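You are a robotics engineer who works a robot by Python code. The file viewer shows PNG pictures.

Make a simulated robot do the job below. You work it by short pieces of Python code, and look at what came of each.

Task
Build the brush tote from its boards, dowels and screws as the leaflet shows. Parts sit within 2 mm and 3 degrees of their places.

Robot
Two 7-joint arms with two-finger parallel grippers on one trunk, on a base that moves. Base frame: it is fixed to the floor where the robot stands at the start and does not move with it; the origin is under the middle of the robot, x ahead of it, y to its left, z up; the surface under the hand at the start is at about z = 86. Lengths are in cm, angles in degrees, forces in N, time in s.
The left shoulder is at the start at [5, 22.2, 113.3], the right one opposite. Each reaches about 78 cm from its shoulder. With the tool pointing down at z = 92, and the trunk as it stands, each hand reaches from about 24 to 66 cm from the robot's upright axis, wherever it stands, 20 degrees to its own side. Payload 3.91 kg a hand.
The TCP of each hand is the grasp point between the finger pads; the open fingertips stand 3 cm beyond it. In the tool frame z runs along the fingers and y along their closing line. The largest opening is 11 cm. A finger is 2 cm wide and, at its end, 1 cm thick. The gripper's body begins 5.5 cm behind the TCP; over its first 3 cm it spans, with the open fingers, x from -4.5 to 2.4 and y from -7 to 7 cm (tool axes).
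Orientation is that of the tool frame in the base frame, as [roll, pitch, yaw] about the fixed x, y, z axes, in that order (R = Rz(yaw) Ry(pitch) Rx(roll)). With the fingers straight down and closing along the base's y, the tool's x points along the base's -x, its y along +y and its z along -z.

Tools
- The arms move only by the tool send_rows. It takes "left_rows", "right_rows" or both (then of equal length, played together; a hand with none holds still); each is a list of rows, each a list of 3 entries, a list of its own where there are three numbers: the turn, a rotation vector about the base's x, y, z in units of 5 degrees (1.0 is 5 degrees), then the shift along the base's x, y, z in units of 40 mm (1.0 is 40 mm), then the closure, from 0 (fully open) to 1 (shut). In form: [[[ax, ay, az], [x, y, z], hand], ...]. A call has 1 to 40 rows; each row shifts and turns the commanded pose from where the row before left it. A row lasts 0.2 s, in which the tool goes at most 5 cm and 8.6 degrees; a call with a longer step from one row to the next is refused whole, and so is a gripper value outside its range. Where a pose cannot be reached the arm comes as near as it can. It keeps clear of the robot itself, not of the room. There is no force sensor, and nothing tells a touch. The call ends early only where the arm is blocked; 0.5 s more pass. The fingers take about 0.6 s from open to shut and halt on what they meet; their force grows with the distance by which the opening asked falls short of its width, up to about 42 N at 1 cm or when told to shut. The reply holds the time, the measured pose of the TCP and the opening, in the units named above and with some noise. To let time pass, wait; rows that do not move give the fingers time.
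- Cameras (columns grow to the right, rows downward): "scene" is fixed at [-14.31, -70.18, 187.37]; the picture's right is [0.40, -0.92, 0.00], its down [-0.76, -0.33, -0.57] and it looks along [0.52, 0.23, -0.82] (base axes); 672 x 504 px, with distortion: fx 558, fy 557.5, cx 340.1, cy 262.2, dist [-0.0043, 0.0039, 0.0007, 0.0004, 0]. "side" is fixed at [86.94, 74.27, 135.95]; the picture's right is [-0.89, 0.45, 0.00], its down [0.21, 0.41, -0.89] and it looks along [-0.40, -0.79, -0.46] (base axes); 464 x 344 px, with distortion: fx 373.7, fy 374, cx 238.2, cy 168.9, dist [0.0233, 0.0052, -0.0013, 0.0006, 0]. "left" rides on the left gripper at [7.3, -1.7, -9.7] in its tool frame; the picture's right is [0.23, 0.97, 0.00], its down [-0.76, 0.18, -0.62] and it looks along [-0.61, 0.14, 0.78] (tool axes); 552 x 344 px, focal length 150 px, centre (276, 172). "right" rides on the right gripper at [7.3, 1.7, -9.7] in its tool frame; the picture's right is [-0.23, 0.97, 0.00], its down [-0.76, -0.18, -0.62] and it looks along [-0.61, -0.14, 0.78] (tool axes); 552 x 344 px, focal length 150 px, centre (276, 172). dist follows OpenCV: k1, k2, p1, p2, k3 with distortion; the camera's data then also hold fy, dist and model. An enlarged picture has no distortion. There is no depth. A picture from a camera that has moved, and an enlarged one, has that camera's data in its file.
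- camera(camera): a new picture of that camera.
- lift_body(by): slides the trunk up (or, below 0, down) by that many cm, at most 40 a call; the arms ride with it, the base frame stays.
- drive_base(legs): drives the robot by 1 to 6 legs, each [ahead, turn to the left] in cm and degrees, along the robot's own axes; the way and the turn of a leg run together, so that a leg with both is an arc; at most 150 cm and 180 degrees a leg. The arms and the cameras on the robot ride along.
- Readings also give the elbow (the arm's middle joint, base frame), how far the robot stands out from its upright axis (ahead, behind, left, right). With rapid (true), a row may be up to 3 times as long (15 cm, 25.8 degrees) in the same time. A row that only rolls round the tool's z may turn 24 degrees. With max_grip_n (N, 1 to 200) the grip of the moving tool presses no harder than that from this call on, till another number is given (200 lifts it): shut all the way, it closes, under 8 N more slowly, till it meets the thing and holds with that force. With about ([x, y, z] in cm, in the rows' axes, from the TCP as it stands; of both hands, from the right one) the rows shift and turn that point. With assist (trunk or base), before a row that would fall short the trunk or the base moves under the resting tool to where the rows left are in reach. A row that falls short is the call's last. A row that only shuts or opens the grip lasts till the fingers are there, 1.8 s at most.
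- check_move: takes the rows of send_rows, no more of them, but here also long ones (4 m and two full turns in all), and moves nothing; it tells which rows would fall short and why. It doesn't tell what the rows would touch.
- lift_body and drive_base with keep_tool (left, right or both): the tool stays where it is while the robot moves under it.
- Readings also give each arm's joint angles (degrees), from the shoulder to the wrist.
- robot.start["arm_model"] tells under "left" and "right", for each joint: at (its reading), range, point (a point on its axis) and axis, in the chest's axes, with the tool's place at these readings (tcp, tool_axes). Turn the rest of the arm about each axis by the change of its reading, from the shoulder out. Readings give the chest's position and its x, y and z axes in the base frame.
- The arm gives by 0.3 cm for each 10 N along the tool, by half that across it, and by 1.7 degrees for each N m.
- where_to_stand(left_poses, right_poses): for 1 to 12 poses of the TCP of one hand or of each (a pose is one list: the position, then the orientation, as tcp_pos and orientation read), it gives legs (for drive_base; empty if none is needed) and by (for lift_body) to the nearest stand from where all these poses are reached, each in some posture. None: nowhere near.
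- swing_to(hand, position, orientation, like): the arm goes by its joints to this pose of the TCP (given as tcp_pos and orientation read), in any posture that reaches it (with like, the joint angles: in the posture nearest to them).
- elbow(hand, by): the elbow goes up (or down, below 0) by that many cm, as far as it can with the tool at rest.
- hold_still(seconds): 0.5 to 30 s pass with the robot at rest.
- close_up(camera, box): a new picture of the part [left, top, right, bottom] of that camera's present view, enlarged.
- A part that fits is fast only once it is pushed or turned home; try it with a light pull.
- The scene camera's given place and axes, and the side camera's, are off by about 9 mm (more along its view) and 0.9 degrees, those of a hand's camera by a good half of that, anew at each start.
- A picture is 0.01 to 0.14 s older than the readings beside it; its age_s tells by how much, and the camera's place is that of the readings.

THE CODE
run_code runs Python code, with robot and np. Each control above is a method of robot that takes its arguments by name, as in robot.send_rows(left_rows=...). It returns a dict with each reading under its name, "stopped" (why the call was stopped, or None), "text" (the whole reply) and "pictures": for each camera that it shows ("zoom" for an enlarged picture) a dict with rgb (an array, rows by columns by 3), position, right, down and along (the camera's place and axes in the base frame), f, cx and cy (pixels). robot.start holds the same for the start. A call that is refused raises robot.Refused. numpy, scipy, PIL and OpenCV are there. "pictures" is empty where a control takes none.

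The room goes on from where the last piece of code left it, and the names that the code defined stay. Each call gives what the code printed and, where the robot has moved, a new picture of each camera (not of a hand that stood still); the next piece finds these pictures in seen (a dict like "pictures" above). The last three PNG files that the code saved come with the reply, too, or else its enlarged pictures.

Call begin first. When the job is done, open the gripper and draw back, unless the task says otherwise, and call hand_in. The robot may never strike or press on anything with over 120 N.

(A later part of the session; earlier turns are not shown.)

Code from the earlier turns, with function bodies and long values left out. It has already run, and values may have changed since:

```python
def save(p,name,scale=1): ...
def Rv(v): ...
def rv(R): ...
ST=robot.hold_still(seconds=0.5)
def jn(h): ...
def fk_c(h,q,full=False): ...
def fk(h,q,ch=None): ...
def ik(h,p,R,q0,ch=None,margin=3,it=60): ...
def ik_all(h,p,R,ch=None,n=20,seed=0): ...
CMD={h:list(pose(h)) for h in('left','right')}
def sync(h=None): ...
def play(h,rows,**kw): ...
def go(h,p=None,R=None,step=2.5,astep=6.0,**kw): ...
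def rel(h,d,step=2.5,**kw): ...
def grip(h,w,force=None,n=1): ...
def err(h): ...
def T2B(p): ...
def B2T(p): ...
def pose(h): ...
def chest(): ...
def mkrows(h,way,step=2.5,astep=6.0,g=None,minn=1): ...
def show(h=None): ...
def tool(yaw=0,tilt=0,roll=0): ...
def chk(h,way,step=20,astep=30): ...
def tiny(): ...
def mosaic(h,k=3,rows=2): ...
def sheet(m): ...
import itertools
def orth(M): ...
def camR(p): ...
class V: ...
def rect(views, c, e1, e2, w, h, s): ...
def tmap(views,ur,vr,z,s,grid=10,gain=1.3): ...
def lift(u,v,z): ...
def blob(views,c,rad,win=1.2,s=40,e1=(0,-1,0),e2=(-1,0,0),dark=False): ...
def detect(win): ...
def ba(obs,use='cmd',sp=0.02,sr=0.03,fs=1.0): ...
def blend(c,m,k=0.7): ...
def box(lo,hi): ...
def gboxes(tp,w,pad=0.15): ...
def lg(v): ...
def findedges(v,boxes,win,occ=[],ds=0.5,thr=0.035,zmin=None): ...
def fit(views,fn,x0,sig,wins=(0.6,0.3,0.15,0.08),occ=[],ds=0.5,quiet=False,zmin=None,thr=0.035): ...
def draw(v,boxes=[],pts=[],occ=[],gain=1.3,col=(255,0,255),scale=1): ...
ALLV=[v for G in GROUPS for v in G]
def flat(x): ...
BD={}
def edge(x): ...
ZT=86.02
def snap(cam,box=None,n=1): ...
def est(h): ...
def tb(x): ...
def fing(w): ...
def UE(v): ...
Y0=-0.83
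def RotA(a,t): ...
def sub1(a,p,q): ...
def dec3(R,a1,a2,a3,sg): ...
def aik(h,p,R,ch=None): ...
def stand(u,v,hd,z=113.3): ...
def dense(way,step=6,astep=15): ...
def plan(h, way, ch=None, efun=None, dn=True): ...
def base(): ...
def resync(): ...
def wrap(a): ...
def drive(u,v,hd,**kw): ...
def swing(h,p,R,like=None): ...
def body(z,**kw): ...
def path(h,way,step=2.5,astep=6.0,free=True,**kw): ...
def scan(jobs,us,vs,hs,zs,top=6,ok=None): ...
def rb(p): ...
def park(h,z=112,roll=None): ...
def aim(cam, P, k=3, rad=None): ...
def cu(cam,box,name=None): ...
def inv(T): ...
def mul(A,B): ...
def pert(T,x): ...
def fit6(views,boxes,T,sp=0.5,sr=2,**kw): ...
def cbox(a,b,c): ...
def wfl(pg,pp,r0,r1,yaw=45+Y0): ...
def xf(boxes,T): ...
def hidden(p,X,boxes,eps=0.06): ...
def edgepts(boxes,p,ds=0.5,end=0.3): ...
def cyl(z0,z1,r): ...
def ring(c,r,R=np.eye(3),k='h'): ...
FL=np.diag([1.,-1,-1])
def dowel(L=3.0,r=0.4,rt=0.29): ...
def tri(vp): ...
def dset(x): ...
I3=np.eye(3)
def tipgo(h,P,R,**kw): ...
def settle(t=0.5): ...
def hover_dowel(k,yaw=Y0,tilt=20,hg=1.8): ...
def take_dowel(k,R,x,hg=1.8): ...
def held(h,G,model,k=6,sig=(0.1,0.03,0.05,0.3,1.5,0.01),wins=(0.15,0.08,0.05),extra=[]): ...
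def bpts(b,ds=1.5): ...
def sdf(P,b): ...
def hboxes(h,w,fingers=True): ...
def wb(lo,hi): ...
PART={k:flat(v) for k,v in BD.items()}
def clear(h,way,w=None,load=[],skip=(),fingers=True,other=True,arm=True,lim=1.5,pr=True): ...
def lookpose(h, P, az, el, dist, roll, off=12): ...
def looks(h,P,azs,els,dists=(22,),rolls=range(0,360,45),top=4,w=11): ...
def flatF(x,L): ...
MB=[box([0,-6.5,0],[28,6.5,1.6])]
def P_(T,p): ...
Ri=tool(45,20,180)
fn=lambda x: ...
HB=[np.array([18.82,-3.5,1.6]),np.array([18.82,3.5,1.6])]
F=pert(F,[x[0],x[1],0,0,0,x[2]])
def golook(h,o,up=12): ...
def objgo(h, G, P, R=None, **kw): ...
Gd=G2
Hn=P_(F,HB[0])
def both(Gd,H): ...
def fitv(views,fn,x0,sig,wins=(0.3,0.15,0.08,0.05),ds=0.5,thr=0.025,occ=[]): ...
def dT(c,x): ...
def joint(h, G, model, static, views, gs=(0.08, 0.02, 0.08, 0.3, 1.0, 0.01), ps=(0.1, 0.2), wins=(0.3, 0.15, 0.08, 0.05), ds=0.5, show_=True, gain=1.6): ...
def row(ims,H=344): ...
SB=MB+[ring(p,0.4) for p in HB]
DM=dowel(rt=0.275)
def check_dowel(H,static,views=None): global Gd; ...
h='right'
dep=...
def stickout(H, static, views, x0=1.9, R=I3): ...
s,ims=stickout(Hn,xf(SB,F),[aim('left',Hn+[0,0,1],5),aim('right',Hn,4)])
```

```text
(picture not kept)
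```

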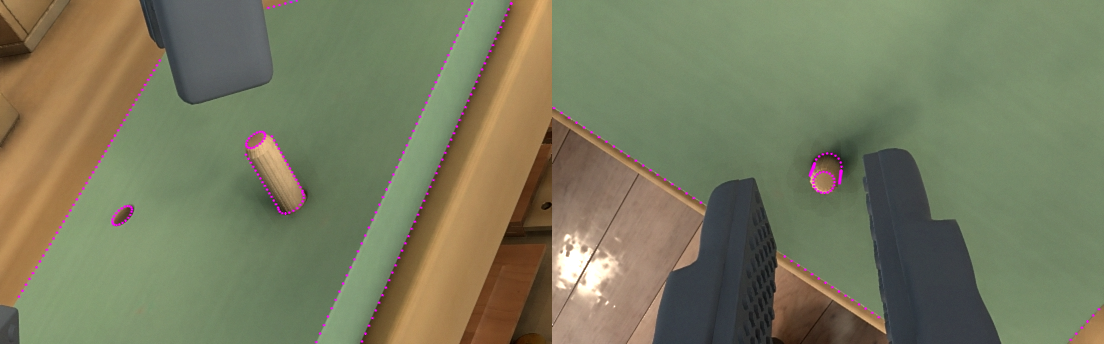

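```python
def press(h,lag,maxd,st=0.3,d=(0,0,-1),pr=True):
    # push along d in steps until the hand lags by `lag`
    d=np.array(d,float);e0=-err(h)[0]@d;tot=0;log=[]
    while tot<maxd-1e-6:
        s=min(st,maxd-tot);rel(h,d*s,step=st,free=False,tol=4,check=False);tot+=s;l=-err(h)[0]@d-e0
        log.append((round(tot-l,2),round(l,2)))
        if l>lag: break
    if pr: print(' (advance,lag)',[(float(a),float(b)) for a,b in log])
    return log
grip(h,0);Rp=tool(45,0,180)
tipgo(h,Hn+[0,0,4],Rp);tipgo(h,Hn+[0,0,2.3],Rp,step=1)
press(h,1.55,3.0)
rel(h,[0,0,4],step=1.5,tol=2)
s,ims=stickout(Hn,xf(SB,F),[aim('left',Hn+[0,0,1],5),aim('right',Hn,4)]);save(row(ims),'a.png')
```

```text
(advance,lag) [(0.44, -0.14), (0.47, 0.13), (0.47, 0.43), (0.48, 0.72), (0.45, 1.05), (0.49, 1.31), (0.58, 1.52), (0.59, 1.81)]
 stands out 1.91 lean [ 0.2 -1. ] n 174 med 0.005
at 289 s; pictures: scene, right, side, t.png, a.png
```

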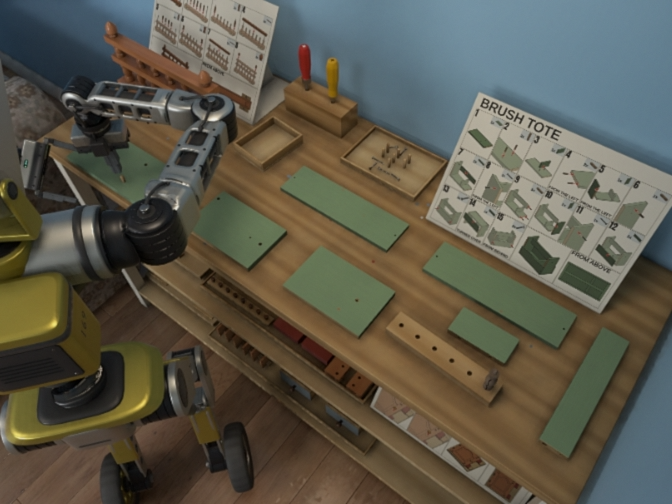

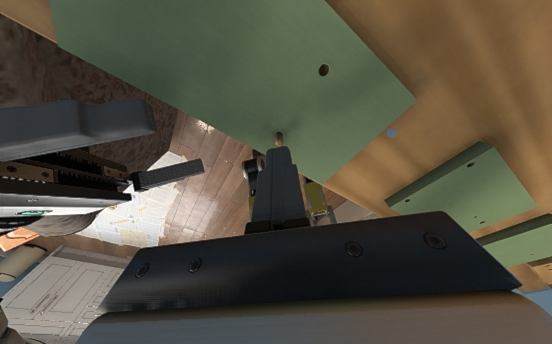

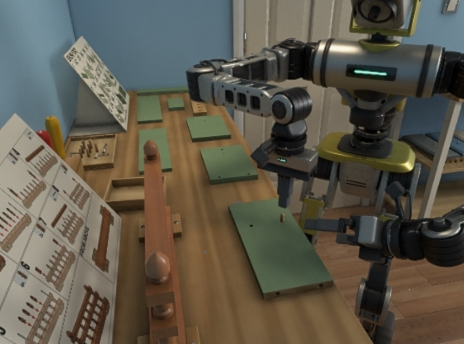

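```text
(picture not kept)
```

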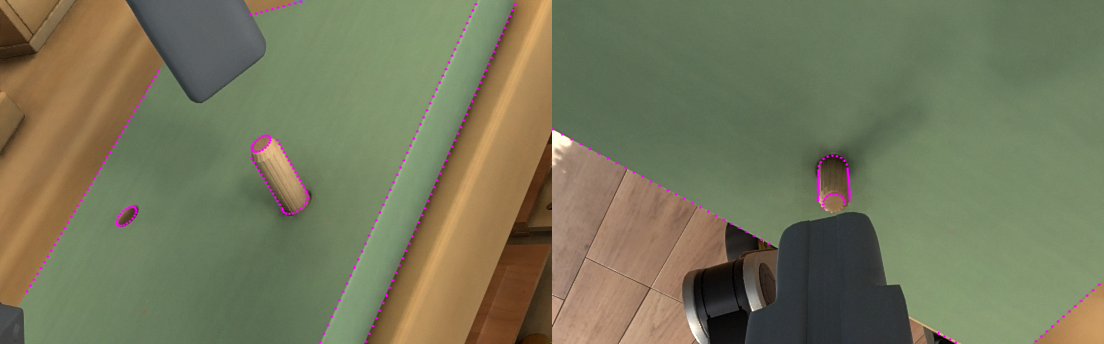

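```python
tipgo(h,Hn+[0,0,2.2],Rp,step=1);print(ST['chest position'])
press(h,2.1,3.0);print(ST['chest position'],err(h));settle(1);print(err(h))
rel(h,[0,0,4.5],step=1.5,tol=2)
s,ims=stickout(Hn,xf(SB,F),[aim('left',Hn+[0,0,1],5),aim('right',Hn,4)]);save(row(ims),'a.png')
```

```text
[7.1, -1.51, 113.42]
 (advance,lag) [(0.35, -0.05), (0.38, 0.22), (0.38, 0.52), (0.39, 0.81), (0.4, 1.1), (0.4, 1.4), (0.5, 1.6), (0.5, 1.9), (0.51, 2.19)]
[6.75, -1.71, 113.43] (array([-0.121, -0.205,  2.3  ]), array([ 0.706, -0.425, -0.199]))
(array([-0.123, -0.195,  2.3  ]), array([ 0.706, -0.425, -0.199]))
 stands out 1.93 lean [ 0.  -1.3] n 162 med 0.004
at 296 s; pictures: scene, side, t.png, a.png
```

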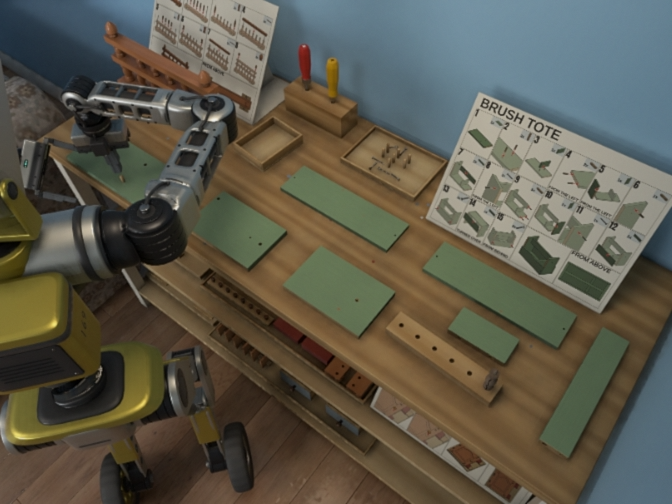

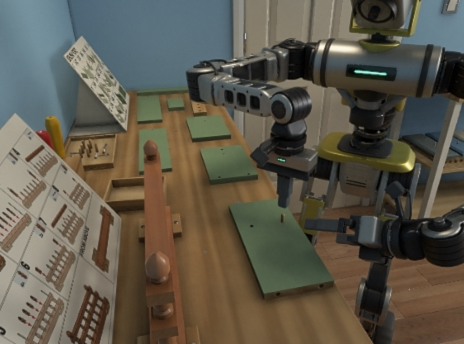

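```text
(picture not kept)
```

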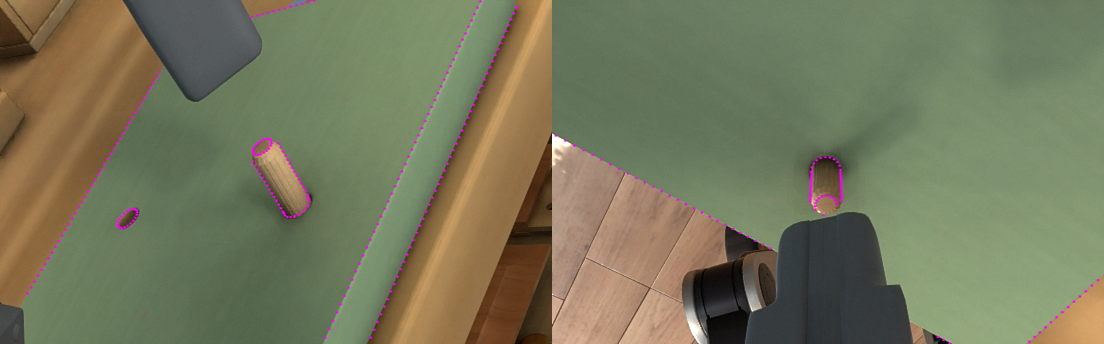

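```python
def fetch_dowel(k,via,yaw=Y0,tilt=20,hg=1.8):
    global Gd
    path('right',via)
    R,x,im=hover_dowel(k,yaw,tilt,hg);assert np.abs(x).max()<0.3
    Gd=take_dowel(k,R,x,hg);assert 0.5<ST['right_grip_width']<0.8
    Gd,im=held('right',Gd,DM);return im
def align_dowel(H,static,viewf=None):
    h='right'
    objgo(h,Gd,H+[0,0,2.5]);objgo(h,Gd,H+[0,0,0.5],step=1)
    for i in range(4):
        Tw,ims=check_dowel(H,static,viewf() if viewf else None);d=H-Tw[0]
        assert np.hypot(*d[:2])<0.4
        if i>0 and np.hypot(*d[:2])<0.05: break
        rel(h,d+[0,0,0.25],free=False)
    return d,ims
def set_dowel(H,d,depth,lag=0.75,yaw=45,plag=1.5):
    h='right'
    rel(h,[d[0],d[1],d[2]],step=0.2,free=False)
    log=press(h,lag,depth+lag)
    if log[-1][0]<0.35: raise RuntimeError('not entering')
    rel(h,[0,0,log[-1][1]*0.85],step=0.5,free=False,tol=2);grip(h,2.2);top=3-log[-1][0]
    rel(h,[0,0,3.5],step=1.5);grip(h,0);return top
def press_dowel(H,top,final,yaw=45,plag=1.5,tilt=0):
    h='right';Rp=tool(yaw,tilt,180)
    tipgo(h,H+[0,0,top+2],Rp);tipgo(h,H+[0,0,top+0.5],Rp,step=1)
    log=press(h,plag,top+0.5-final+plag+0.4);print(' top now about %.2f'%(top+0.5-log[-1][0]))
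    rel(h,[0,0,log[-1][1]+3],step=1.5,tol=2)
fetch_dowel(0,[([45,22,102],Ri),([70,-15,104],tool(10,20,180))])
Hf=P_(F,HB[1])
path(h,[([70,-15,104],tool(10,20,180)),([52,20,102],Ri)])
d,ims=align_dowel(Hf,xf(SB,F));save(row(ims[:2]),'a.png')
```

```text
fit [-0.042  0.045 -0.002] n 281 med 0.021 sd [0.01 0.01 0.03]
 fit [-0.03   0.009 -0.002] n 48 med 0.007 sd [0.02 0.02 0.01]
dowel top in tool [ 0.529 -0.023  1.869]
w 0.6
 fit [ 0.019 -0.005  0.    -0.015 -0.041 -0.   ] n 24 med 0.003 sd [0.05 0.02 0.05 0.28 0.92 0.01]
 joint n 158 med 0.004 hand [-0.1  -0.04 -0.02 -0.02  0.02 -0.06] grasp [ 0.02 -0.01 -0.02 -0.01  0.16 -0.  ]
 tip-hole [-0.084 -0.18   0.574] lean [-0.1  0. ]
 joint n 148 med 0.005 hand [-0.07 -0.06  0.03  0.02  0.05 -0.08] grasp [ 0.01 -0.   -0.03  0.02 -0.07  0.  ]
 tip-hole [0.018 0.016 0.283] lean [ 0. -0.]
at 316 s; pictures: scene, right, side, t.png, a.png
```

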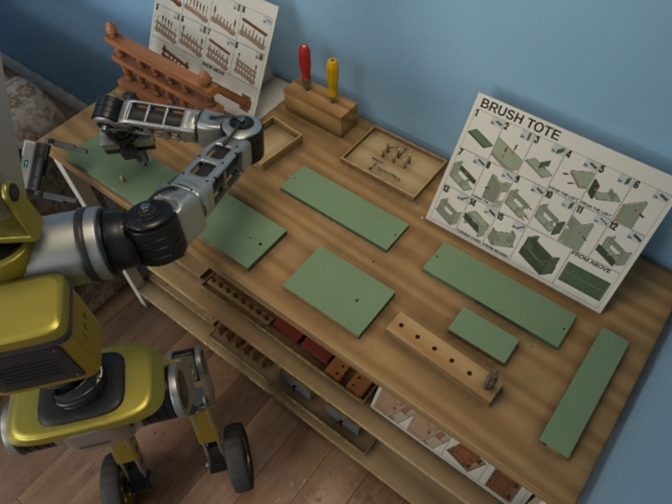

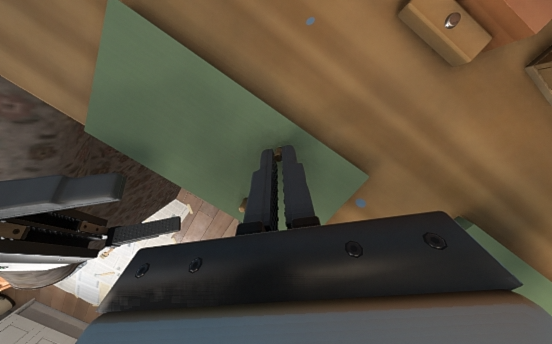

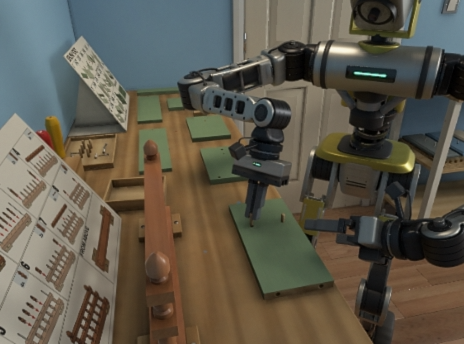

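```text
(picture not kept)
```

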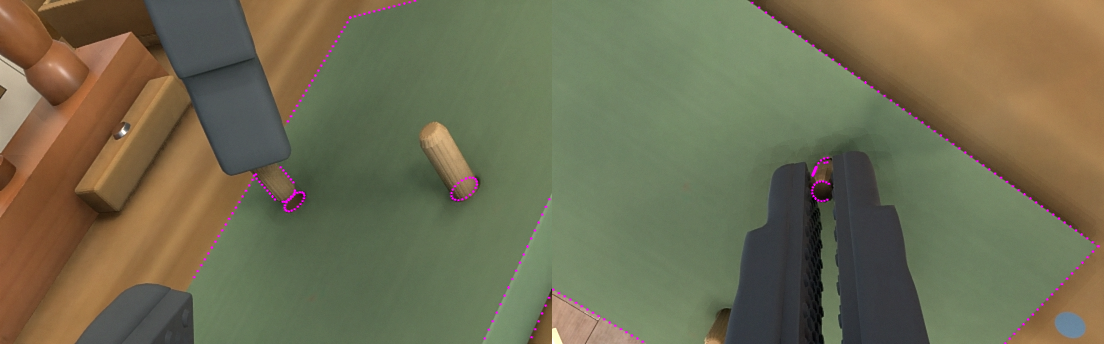

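```python
top=set_dowel(Hf,d,1.1,lag=0.5)
s,ims=stickout(Hf,xf(SB,F),[aim('left',Hf+[0,0,1],5),aim('right',Hf,4)],top)
press_dowel(Hf,s,1.9)
s,ims=stickout(Hf,xf(SB,F),[aim('left',Hf+[0,0,1],5),aim('right',Hf,4)]);save(row(ims),'a.png')
```

```text
(advance,lag) [(0.13, 0.17), (0.37, 0.23), (0.51, 0.39), (0.67, 0.53)]
 stands out 2.39 lean [0.1 0.3] n 126 med 0.003
 (advance,lag) [(0.19, 0.11), (0.56, 0.04), (0.57, 0.33), (0.59, 0.61), (0.81, 0.69), (0.82, 0.98), (0.99, 1.11), (1.16, 1.24), (1.16, 1.54)]
 top now about 1.73
 stands out 1.91 lean [ 0.3 -0.5] n 108 med 0.004
at 328 s; pictures: scene, right, side, t.png, a.png
```

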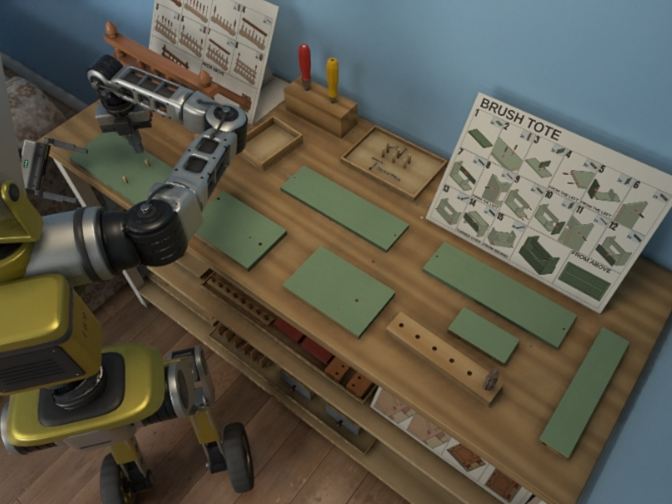

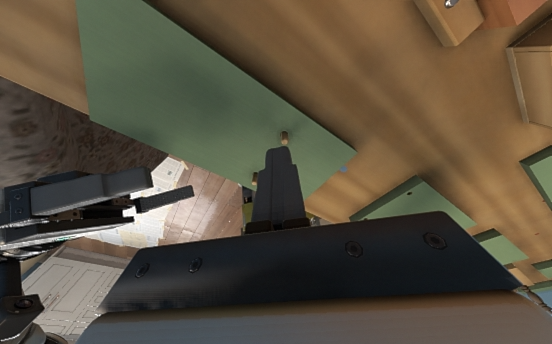

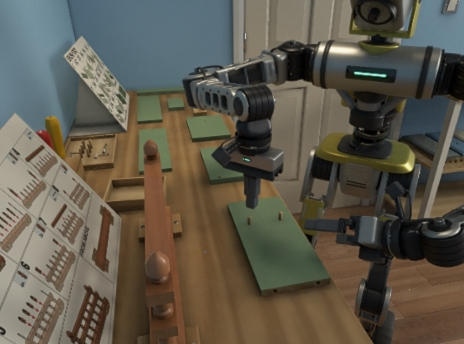

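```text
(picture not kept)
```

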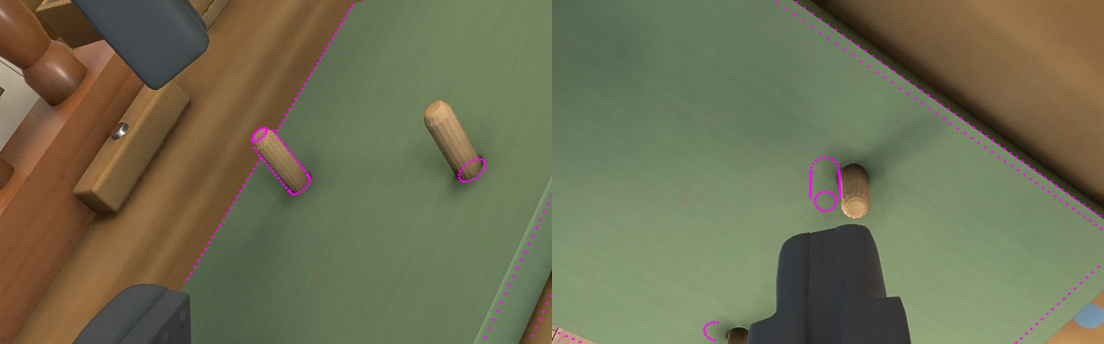

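```python
def dstub(H,out,R=I3): return xf([cyl(0.05,out-0.12,0.4),ring([0,0,out],0.275,k='e')],(np.array(H,float),R))
SB2=MB+dstub(HB[0],1.9)+dstub(HB[1],1.9)
def locate(model,T,views,wins=(1.2,0.6,0.3,0.15,0.08),ds=1.0,sp=1.5,sr=4,**kw):
    c=P_(T,np.mean([b[0] for b in model],0))
    f=lambda x:mul(dT(c,[x[0],x[1],0,0,0,x[2]]),T)
    x=fit(views,lambda x:xf(model,f(x)),[0,0,0],[sp,sp,sr],wins=wins,ds=ds,**kw);return f(x)
c=P_(F,[14,0,1]);vs=[aim('side',c,2.5),aim('scene',c,4.5),aim('left',c,1.3),aim('right',c,1.3)]
for v in vs: F1=locate(SB2,F,[v])
F1=locate(SB2,F,vs);show();print(base(),chest()[0])
save(row([draw(v,xf(SB2,F1)) for v in vs[:2]]),'a.png');save(row([draw(v,xf(SB2,F1)) for v in vs[2:]]),'b.png')
```

```text
fit [ 0.273 -0.689 -0.042] n 144 med 0.014 sd [0.01 0.02 0.08]
 fit [ 0.29  -0.654 -0.148] n 121 med 0.007 sd [0.01 0.02 0.09]
 fit [ 0.415 -0.71   0.073] n 103 med 0.012 sd [0.02 0.02 0.14]
 fit [ 0.265 -0.702 -0.014] n 68 med 0.015 sd [0.02 0.02 0.13]
 fit [ 0.285 -0.668  0.024] n 400 med 0.018 sd [0.01 0.01 0.05]
left [35.98 38.7  90.55] err [0.13 0.22 0.17] [ 0.  -0.1 -0.1] w 10.99 q [  73   32  -91   71  -27   60 -137]
right [49.96 28.38 95.57] err [-0.07 -0.21  0.22] [ 0.   0.  -0.1] w 0.02 q [ 82  33 -76  88 -97 100  60]
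(np.float64(7.555696707124835), np.float64(0.015724819328906795), np.float64(50.2)) [  7.291   0.1   112.93 ]
at 328 s; pictures: t.png, a.png, b.png
```

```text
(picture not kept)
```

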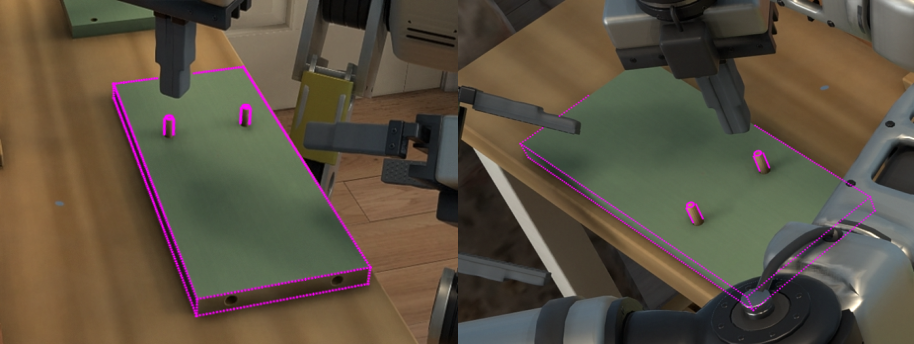

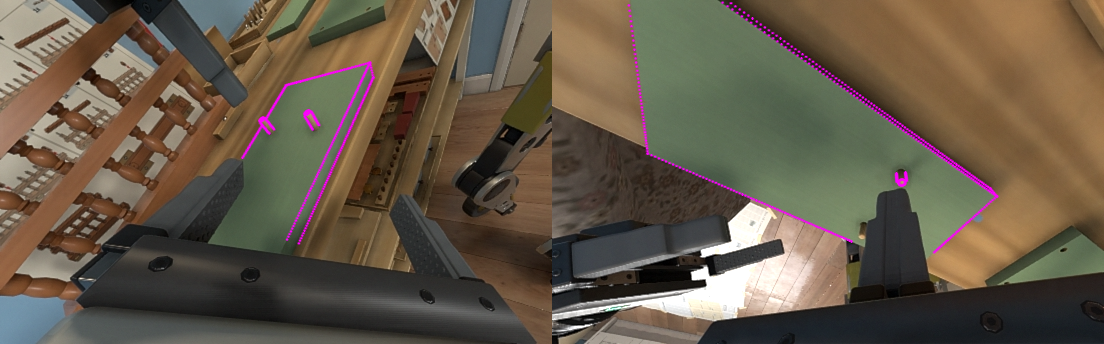

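```python
F=F1;PART['base']=xf(SB2,F)
PK=[116,58,-86,112,-66,108,-30]
def park(h,z=112):
    s=1 if h=='left' else -1;p=rb([36,s*24,z]);R=tool(base()[2],0,-s*90)
    r=aik(h,p,R);i=np.unravel_index(np.abs(r[0]-PK).max(2).argmin(),r[1].shape)
    try:
        assert np.abs(jn(h)-r[0][i])[[2,4,6]].max()<100 and jn(h)[5]>0
        go(h,p,R)
    except (RuntimeError,AssertionError): swing(h,p,R,like=PK)
rel('right',[0,0,10]);rel('left',[-5,3,14]);park('right');park('left');show()
drive(7,-25,0)
xdv=BD['div'];Td=(np.array([xdv[0],xdv[1],ZT+0.8]),Rv([0,0,xdv[2]]))
Rd=tool(xdv[2],0,90);pd=P_(Td,[0,3.6,-0.55+3])
w=[(pd+[0,0,14],Rd),(pd,Rd)];print(plan('right',w),clear('right',w,7.6,skip=['div','table']),chk('right',w))
grip('right',7.6);go('right',pd+[0,0,14],Rd);go('right',pd+[0,0,5]);show('right')
MD=cbox(6.4,12.6,1.6)
v=aim('right',Td[0],2);Td=locate(MD,Td,[v],wins=(0.4,0.2,0.1));save(draw(v,xf(MD,Td)),'a.png')
```

```text
left [ 12.13  43.06 111.95] err [-0.03  0.02 -0.04] [0.1 0.1 0.1] w 10.99 q [ 136   55 -111  112  -60   98  -36]
right [ 48.9   12.32 112.27] err [-0.14  0.01  0.27] [-0.1 -0.2 -0. ] w 0.02 q [118  58 -88 112 -65 108 -32]
base [  7.1 -25.2  -0.8] [[0, 38.52744680739656], [-25.021896152504063, 0], [0, -88.72744680739656]]
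near right {'bar': 0.7}
(27.5, array([ 119.,   47., -119.,   76.,  -69.,   87.,  -66.]), array([ 30., -68., 123.])) 0.6520637338097891 every row is in reach
right [ 57.73 -58.05  94.32] err [0.08 0.05 0.04] [0.  0.1 0.1] w 7.62 q [ 94  51 -96  79 -87  87 -62]
 fit [ 0.038  0.051 -0.003] n 38 med 0.007 sd [0.01 0.02 0.2 ]
at 350 s; pictures: scene, right, left, side, t.png, a.png
```

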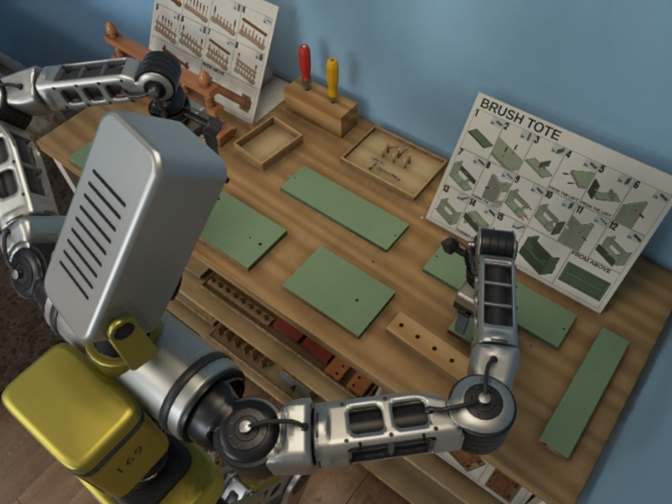

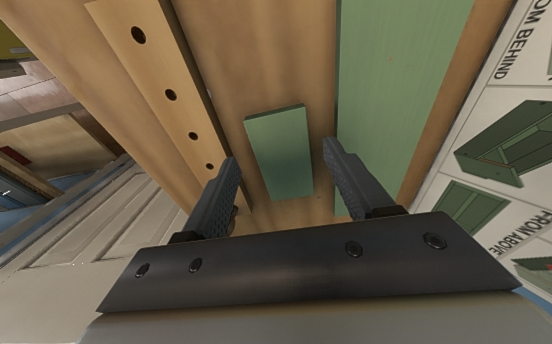

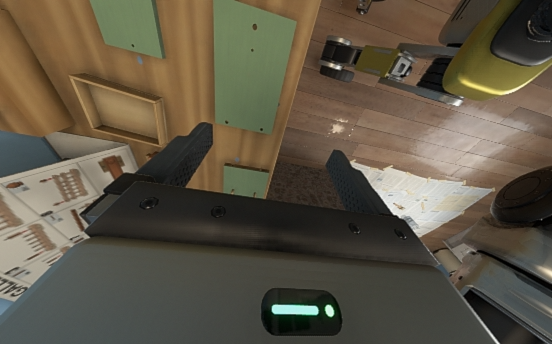

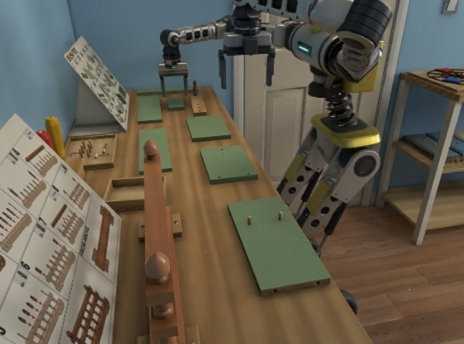

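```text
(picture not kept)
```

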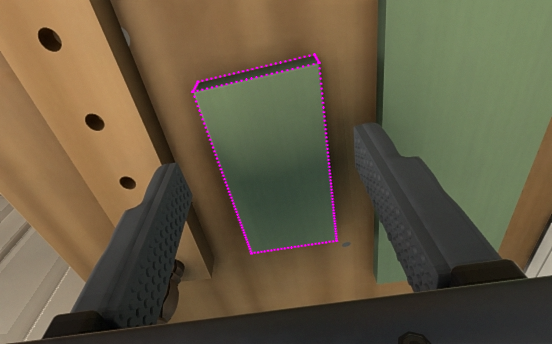

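```python
h='right';pd=P_(Td,[0,3.6,-0.55+3]);go(h,pd,Rd,step=1.2);print(grip(h,0))
Gv=mul(inv(est(h)),Td);rel(h,[0,0,4],step=1,free=False);rel(h,[0,0,14]);del PART['div']
GLo=(np.array([2.7,-0.2,0]),np.c_[[0,-1,0],[0,0,-1],[-1,0,0]].astype(float));GLo[1][:,1]=np.cross(GLo[1][:,2],GLo[1][:,0]);print(np.linalg.det(GLo[1]))
res=[]
for yaw,pit,px in itertools.product(range(-180,180,30),(0,30,45,60,90),([40,0,104],[36,6,102])):
    Ro=Rv([0,0,yaw])@Rv([0,-pit,0]);To=(rb(px),Ro)
    Tr=mul(To,inv(Gv));Tl=mul(To,GLo)
    a=plan('right',[Tr]);b=plan('left',[(Tl[0]-6*Tl[1][:,2],Tl[1]),Tl]);res.append((min(a[0],b[0]),yaw,pit,px,a[1],b[1],To))
res.sort(key=lambda x:-x[0])
for r_ in res[:8]: print(r_[:6])
```

```text
6.34
1.0
(32.4, 120, 90, [36, 6, 102], array([ 39.,  23., -41.,  97., 129., -78.,  22.]), array([ 132.,   24., -108.,  104.,  127.,  -83.,  -77.]))
(29.4, 90, 30, [40, 0, 104], array([ 83.,  33., -64., 115., -81.,  83., -99.]), array([ 59.,  47., -43., 113., -69.,  67.,  57.]))
(25.9, 90, 0, [36, 6, 102], array([108.,   6., -89., 100., -72.,  89., -86.]), array([  9.,  29.,   3., 114., -63.,  81.,  32.]))
(25.9, 120, 60, [40, 0, 104], array([ 69.,  37., -59.,  96., 129., -82.,  27.]), array([ 95.,  36., -66., 118., -86.,  85., 115.]))
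(25.2, 60, 0, [36, 6, 102], array([108.,   2., -89.,  96., -72.,  90., -57.]), array([  84.,   48., -104.,   80.,    0.,   86.,  -19.]))
(25.0, 90, 45, [40, 0, 104], array([  66.,   37.,  -50.,  119.,  -84.,   77., -105.]), array([ 77.,  43., -55., 110., -72.,  77.,  68.]))
(24.0, 90, 0, [40, 0, 104], array([111.,  17., -91., 101., -69.,  91., -96.]), array([ 20.,  22.,  -7., 110., -71.,  76.,  37.]))
(23.6, 60, 0, [40, 0, 104], array([110.,  13., -91.,  97., -70.,  91., -66.]), array([ 83.,  36., -97.,  70.,  -1.,  85., -13.]))
at 355 s; pictures: scene, right, side
```

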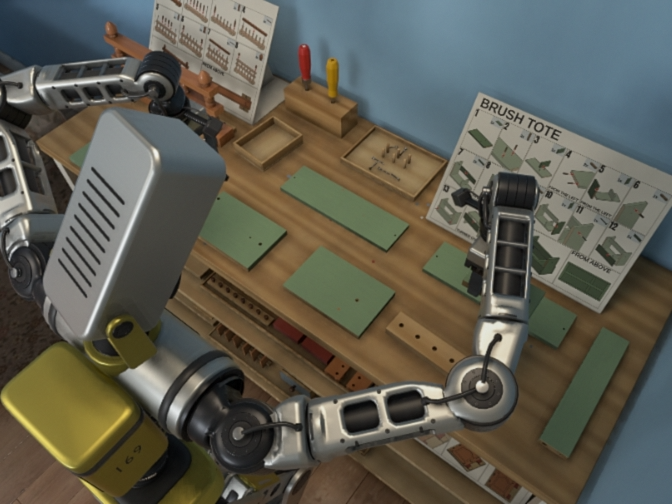

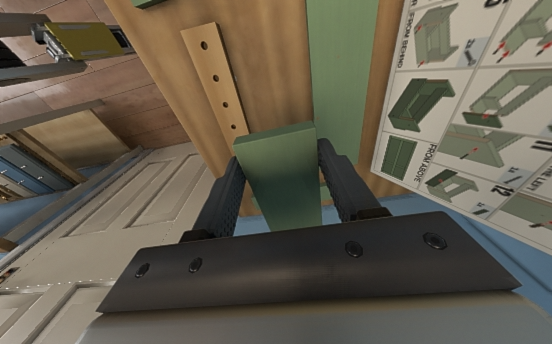

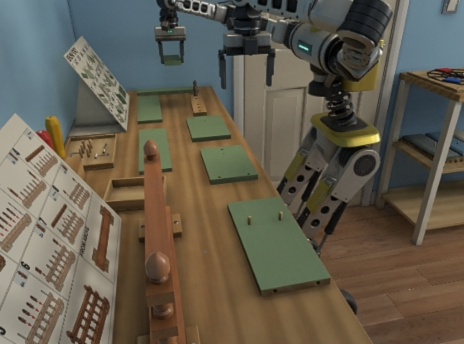

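```python
_,_,_,_,qa,qb,To=res[1];Tr=mul(To,inv(Gv));Tl=mul(To,GLo)
def back(T,d): return (T[0]-d*T[1][:,2],T[1])
def move(h,T,like=None,**kw):
    try: go(h,*T,**kw)
    except RuntimeError as e:
        if 'short' not in str(e): raise
        print('swing instead');swing(h,*T,like=like if like is not None else plan(h,[T])[1])
grip('left',4.5)
m=plan('left',[back(Tl,14),Tl]);print(m)
move('left',back(Tl,14),m[1])
print(clear('right',[CMD['right'],Tr],load=xf(MD,Gv)))
move('right',Tr,qa);show();print(chk('left',[Tl]),clear('left',[back(Tl,14),Tl],lim=3))
go('left',*back(Tl,8))
vs=[aim('left',To[0],3),aim('right',To[0],2)]
Tw=mul(est('right'),Gv);Tw=fit6(vs,MD,Tw,sp=0.2,sr=1,wins=(0.4,0.2,0.1))
save(row([draw(v,xf(MD,Tw)) for v in vs]),'a.png')
```

```text
(30.7, array([ 57.,  52., -30., 109., -61.,  79.,  54.]), array([ 29.,  20., 105.]))
8.093529826472027
left [ 47.46 -11.36 112.46] err [ 0.07 -0.06  0.07] [ 0.1 -0.1 -0.1] w 4.47 q [ 124   64 -115  109  -24   55   26]
right [ 43.44 -26.94 106.27] err [-0.05 -0.01  0.01] [ 0.2 -0.   0.1] w 6.34 q [  93   36  -75  114  -75   74 -101]
near left {'other': 1.6}
every row is in reach 1.6025941577535576
 fit [ 0.059 -0.021  0.127 -0.567  0.402 -0.238] n 100 med 0.005 sd [0.02 0.01 0.01 0.17 0.16 0.24]
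at 365 s; pictures: scene, right, left, side, t.png, a.png
```

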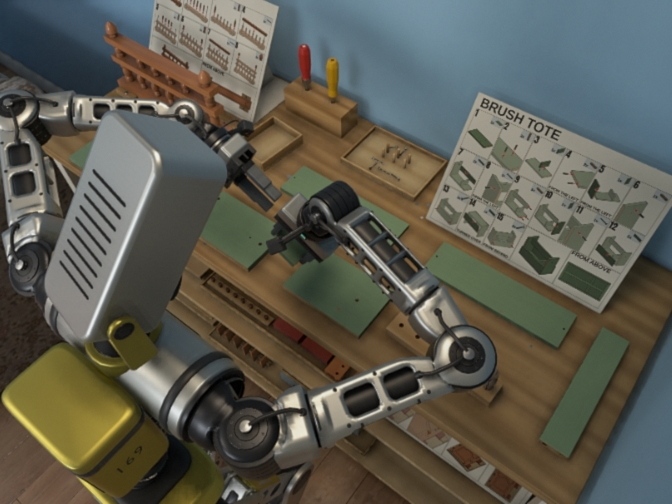

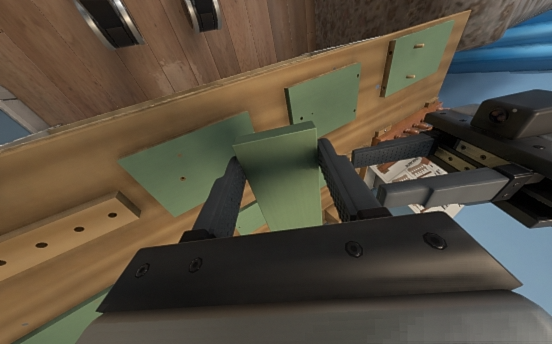

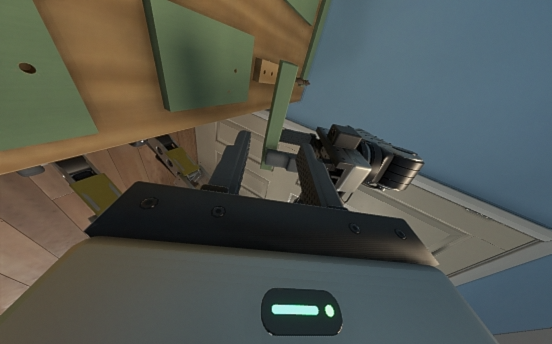

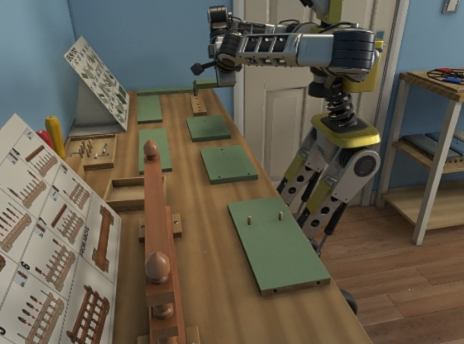

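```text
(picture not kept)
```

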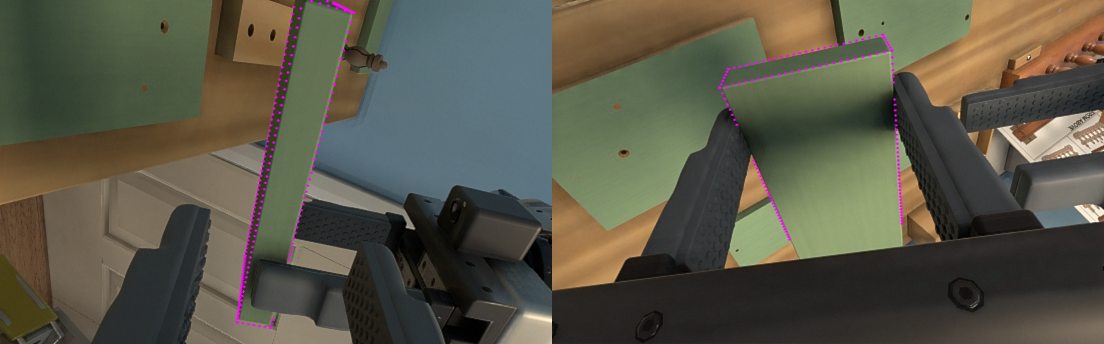

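```python
Tl=mul(Tw,GLo);go('left',*Tl,step=1.2);print(grip('left',0));show()
Gv=mul(inv(est('left')),Tw)
grip('right',8);go('right',*back(CMD['right'],6),step=1.5);rel('right',[0,-10,0]);show()
# divider frame with origin under the hole face: z up along the holes, x along the length
TOz=(np.array([-3.2,0,0]),np.c_[[0,1,0],[0,0,1],[1,0,0]].astype(float))
Gv=mul(Gv,TOz);print(Gv)
MV=[box([-6.3,-0.8,0],[6.3,0.8,6.4]),ring([3.5,0,0],0.4,FL),ring([-3.5,0,0],0.4,FL)]
c=mul(est('left'),Gv)[0]
o=looks('right',c,[-90,-70,-110],[-15,0],dists=(24,))
```

```text
1.52
left [ 47.48 -23.2  105.64] err [0.04 0.09 0.02] [ 0.   0.2 -0.3] w 1.52 q [ 112   46 -114  112  -26   31   27]
right [ 43.56 -26.86 106.46] err [0.07 0.07 0.2 ] [ 0.2 -0.1 -0.1] w 6.34 q [  93   36  -75  115  -75   74 -101]
left [ 47.5  -23.2  105.62] err [0.06 0.09 0.  ] [ 0.   0.2 -0.3] w 1.51 q [ 112   46 -114  112  -26   31   27]
right [ 43.56 -39.85 111.6 ] err [0.06 0.07 0.13] [ 0.3 -0.1  0.1] w 7.96 q [  94   57  -66  114  -61   87 -117]
(array([-0.199,  0.009,  5.991]), array([[-1.   ,  0.   , -0.005],
       [ 0.   ,  1.   , -0.001],
       [ 0.005, -0.001, -1.   ]]))
((-70, 0, 24, 315), 41.8, np.float64(9.5), array([ 91.,  61., -99.,  89.,  -6.,  73.,  39.]))
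((-70, 0, 24, 0), 29.3, np.float64(10.5), array([ 102.,   46., -115.,   72.,    2.,   86.,   78.]))
((-70, 0, 24, 270), 44.7, np.float64(3.7), array([ 78.,  67., -92.,  95.,  -1.,  70., -14.]))
((-90, 0, 24, 0), 41.9, np.float64(8.6), array([ 41.,  57., -28., 102., -44.,  71., 118.]))
at 371 s; pictures: scene, right, left, side
```

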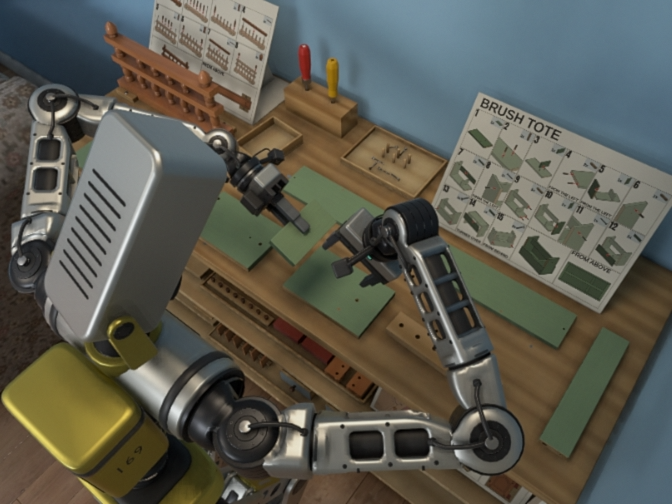

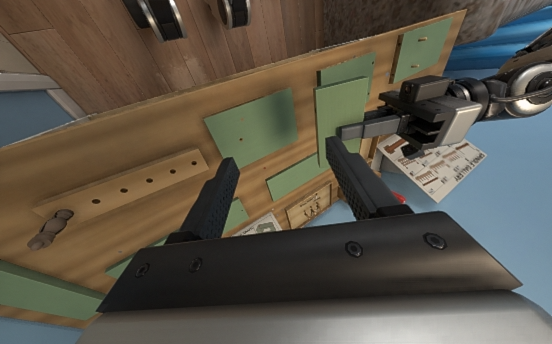

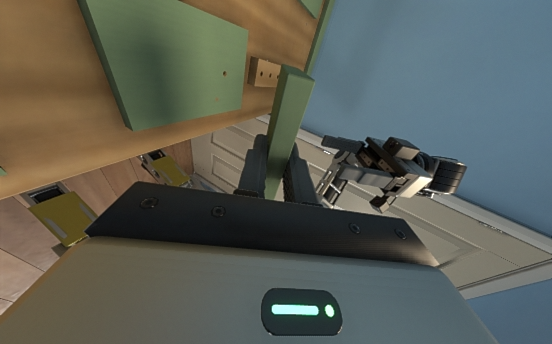

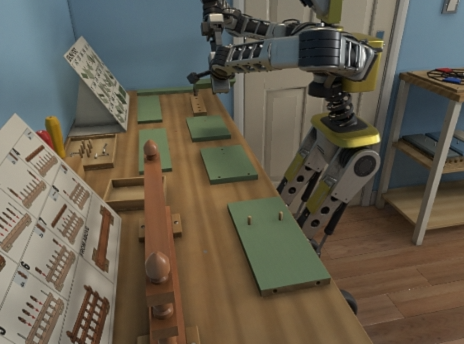

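```python
RXp=np.c_[[0,1,0],[0,0,1],[1,0,0]].astype(float);RXm=np.c_[[0,-1,0],[0,0,1],[-1,0,0]].astype(float)
def holefit(views,T,fn,x0,sig):
    return fit(views,lambda x:xf(fn(x),T),x0,sig,wins=(0.3,0.15,0.08),thr=0.02)
Td0=(np.array([BD['div'][0],BD['div'][1],ZT+0.78]),Rv([0,0,BD['div'][2]]))
vs=[v for v in ALLV if v.inside(v.proj(Td0[0])[0],10) and v.cam=='scene']
holefit(vs,Td0,lambda x:[ring([-3.2,x[0],x[2]],0.4,RXm),ring([-3.2,x[1],x[2]],0.4,RXm)],[3.5,-3.5,0],[.3,.3,.1])
Tr0=(np.array([BD['rail'][0],BD['rail'][1],ZT+0.78]),Rv([0,0,BD['rail'][2]]))
v=aim('scene',P_(Tr0,[-14,0,0]),6)
im,_=rect(v,P_(Tr0,[-14,0,0]),Tr0[1]@[0,-1,0],[0,0,-1],8,3,80);save((im*1.6).clip(0,255).astype(np.uint8),'a.png')
v=aim('side',P_(F,[0,0,0.8]),6)
holefit([v],F,lambda x:MB+[ring([0,x[0],x[2]],0.4,RXm),ring([0,x[1],x[2]],0.4,RXm)],[4.1,-4.1,0.8],[.3,.3,.1])
xe=BD['endA'];Te=(np.array([xe[0],xe[1],ZT]),Rv([0,0,xe[2]]))
v=aim('left',Te[0],2);Te1=locate([box([-6.5,-10,0],[6.5,10,1.6])],Te,[v],wins=(0.4,0.2,0.1))
im,_=rect(v,P_(Te1,[0,0,1.6]),Te1[1]@[0,-1,0],Te1[1]@[-1,0,0],22,15,30);save(im,'b.png')
```

```text
fit [ 3.475 -3.514  0.064] n 26 med 0.006 sd [0.04 0.03 0.03]
 fit [ 3.996 -4.001  0.894] n 60 med 0.004 sd [0.03 0.03 0.03]
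Traceback (most recent call last):
  File "code60", line 14, in <module>
    v=aim('left',Te[0],2);Te1=locate([box([-6.5,-10,0],[6.5,10,1.6])],Te,[v],wins=(0.4,0.2,0.1))
                              ~~~~~~^^^^^^^^^^^^^^^^^^^^^^^^^^^^^^^^^^^^^^^^^^^^^^^^^^^^^^^^^^^^
  File "code55", line 7, in locate
    x=fit(views,lambda x:xf(model,f(x)),[0,0,0],[sp,sp,sr],wins=wins,ds=ds,**kw);return f(x)
  File "code19", line 72, in fit
    s=least_squares(res,x,x_scale=sig,max_nfev=20);x=s.x
  File "code19", line 68, in res
    r=np.concatenate(out)
ValueError: need at least one array to concatenate
at 371 s; pictures: a.png, t.png
```

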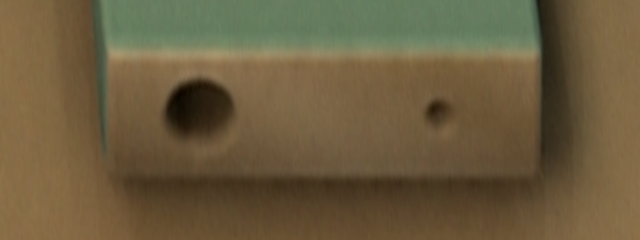

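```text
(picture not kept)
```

```python
go('left',rb([36,24,110]),tool(base()[2],0,-150));park('right')
drive(6,3,10)
Tdv=mul(F,(np.array([18.82,0,1.6]),Rv([0,0,90])))
cands=[]
for fl in(0,180):
    Tt=mul(mul(Tdv,(np.zeros(3),Rv([0,0,fl]))),inv(Gv));m=plan('left',[(Tt[0]+[0,0,12],Tt[1]),Tt]);print(fl,m,chk('left',[(Tt[0]+[0,0,12],Tt[1]),Tt]),Tt[1][:,0]);cands.append(Tt)
show()
```

```text
base [5.9 3.1 9.2] [[0, 93.084719462576], [28.17690084232607, 0], [0, -82.28471946257602]]
0 (28.5, array([ 123.,   41., -112.,  100.,  114.,  -86.,   44.]), array([ 25.,  47., 125.])) every row is in reach [-1.     0.009 -0.005]
180 (28.0, array([ 127.,   38., -119.,   99.,  -62.,   83.,   41.]), array([ 25.,  46., 127.])) every row is in reach [ 1.    -0.009 -0.005]
left [ 38.48  32.19 110.11] err [0. 0. 0.] [0. 0. 0.] w 1.51 q [ 143   53 -122  114  -58   90   21]
right [ 45.85 -14.96 112.  ] err [0. 0. 0.] [0. 0. 0.] w 7.96 q [115  58 -84 112 -67 109 -31]
at 387 s; pictures: scene, right, left, side
```

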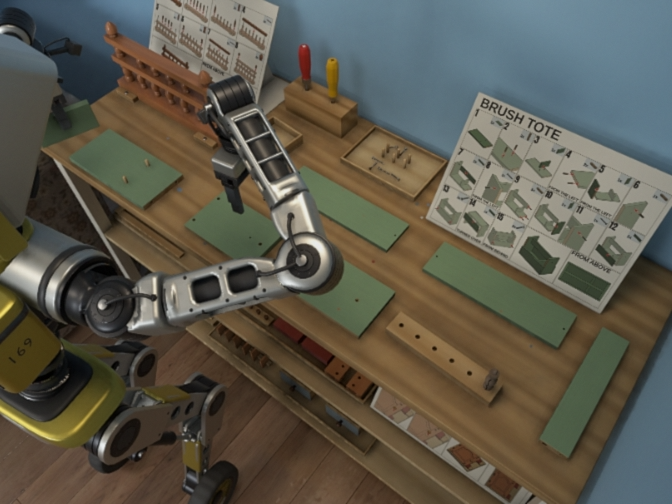

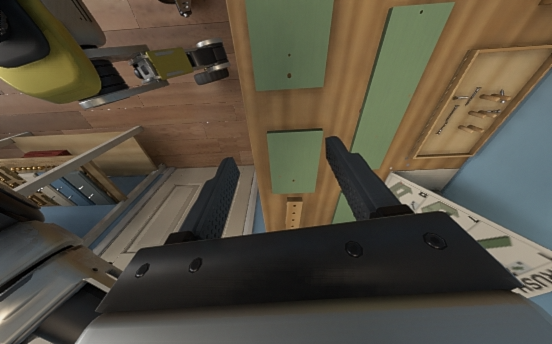

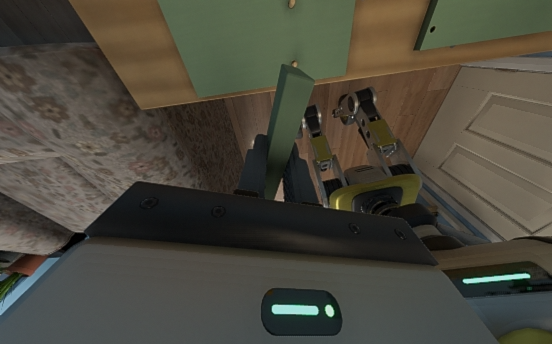

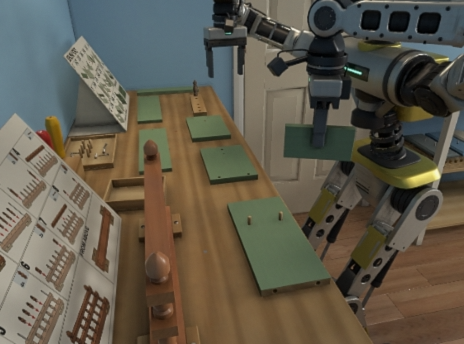

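```python
Tdv=mul(Tdv,(np.zeros(3),Rv([0,0,180])))
def place(h,G,T,dz=0,**kw):
    Tt=mul((T[0]+np.array([0,0,dz]),T[1]),inv(G));return go(h,*Tt,**kw)
place('left',Gv,Tdv,10);place('left',Gv,Tdv,3.2,step=1.5)
grip('right',11)
o=looks('right',Tdv[0]+[0,0,2],[-120,-105,-90],[20,30],dists=(24,))
golook('right',o[0]);show()
def offs(Tw,Tt,pts):
    for p in pts: print('  off',np.round(P_(Tw,p)-P_(Tt,p),3),end='')
    print('  rot',np.round(rv(Tw[1]@Tt[1].T),2))
def correct(h,Tw,Tt,dz,rot=True,**kw):
    D=mul((Tt[0]+np.array([0,0,dz]),Tt[1] if rot else Tw[1]),inv(Tw));return go(h,*mul(D,CMD[h]),free=False,**kw)
def check_div():
    global Gv
    c=Tdv[0]+[0,0,2]
    vs=[aim('right',c,2.5),aim('left',c,1.5),aim('side',c,5)]
    Tw,Gv,ims=joint('left',Gv,MV,xf(SB2,F),vs,gs=(0.15,0.03,0.15,0.2,1,0.2),ds=0.6)
    offs(Tw,Tdv,[[3.5,0,0],[-3.5,0,0]]);return Tw,ims
Tw,ims=check_div();save(row(ims),'a.png')
```

```text
((-90, 20, 24, 0), 38.3, np.float64(3.8), array([ 80.,  32., -86., 106.,  94., -34., -14.]))
((-105, 30, 24, 90), 37.0, np.float64(2.3), array([  80.,   37.,  -95.,  107.,  -81.,   23., -105.]))
((-105, 30, 24, 0), 31.0, np.float64(2.0), array([ 107.,   22., -106.,  113., -109.,   33., -140.]))
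((-105, 20, 24, 0), 24.2, np.float64(3.8), array([  80.,   32.,  -88.,  120., -128.,   40., -145.]))
left [47.1  28.04 96.81] err [0.05 0.13 0.02] [-0.1  0.1  0.2] w 1.51 q [ 121   38 -126  103  -68   71   44]
right [48.16 16.26 99.23] err [ 0.01 -0.13 -0.09] [ 0.2 -0.  -0.1] w 10.97 q [ 86  32 -92 106  98 -30 -14]
 joint n 482 med 0.010 hand [-0.01  0.07  0.07  0.07  0.01  0.06] grasp [ 0.04  0.01 -0.01 -0.01 -0.19 -0.12]
  off [0.072 0.099 3.284]  off [0.073 0.128 3.261]  rot [0.02 0.19 0.24]
at 397 s; pictures: scene, right, left, side, t.png, a.png
```

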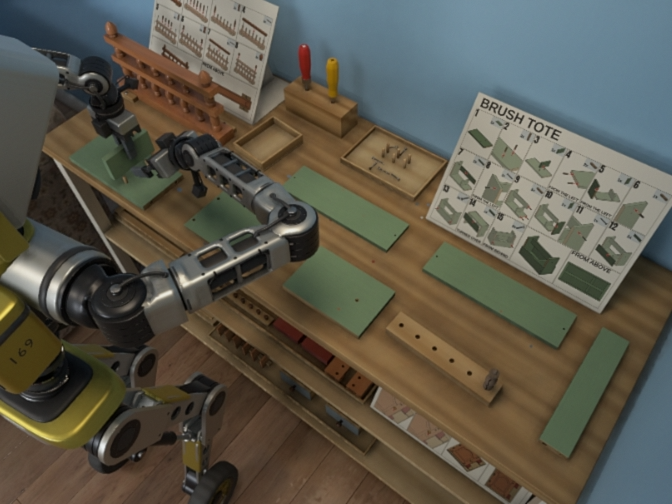

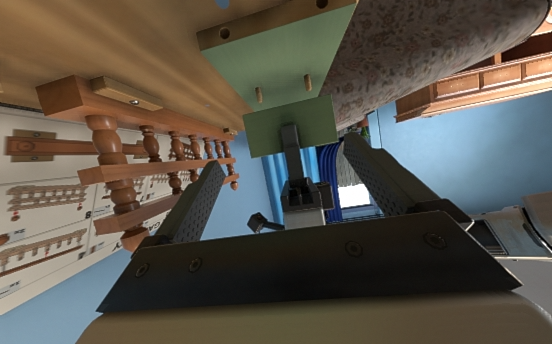

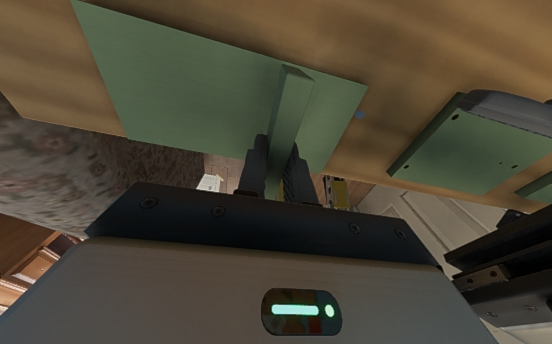

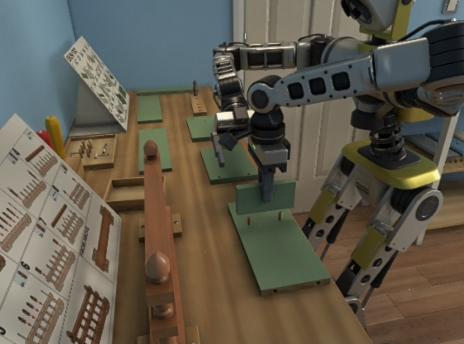

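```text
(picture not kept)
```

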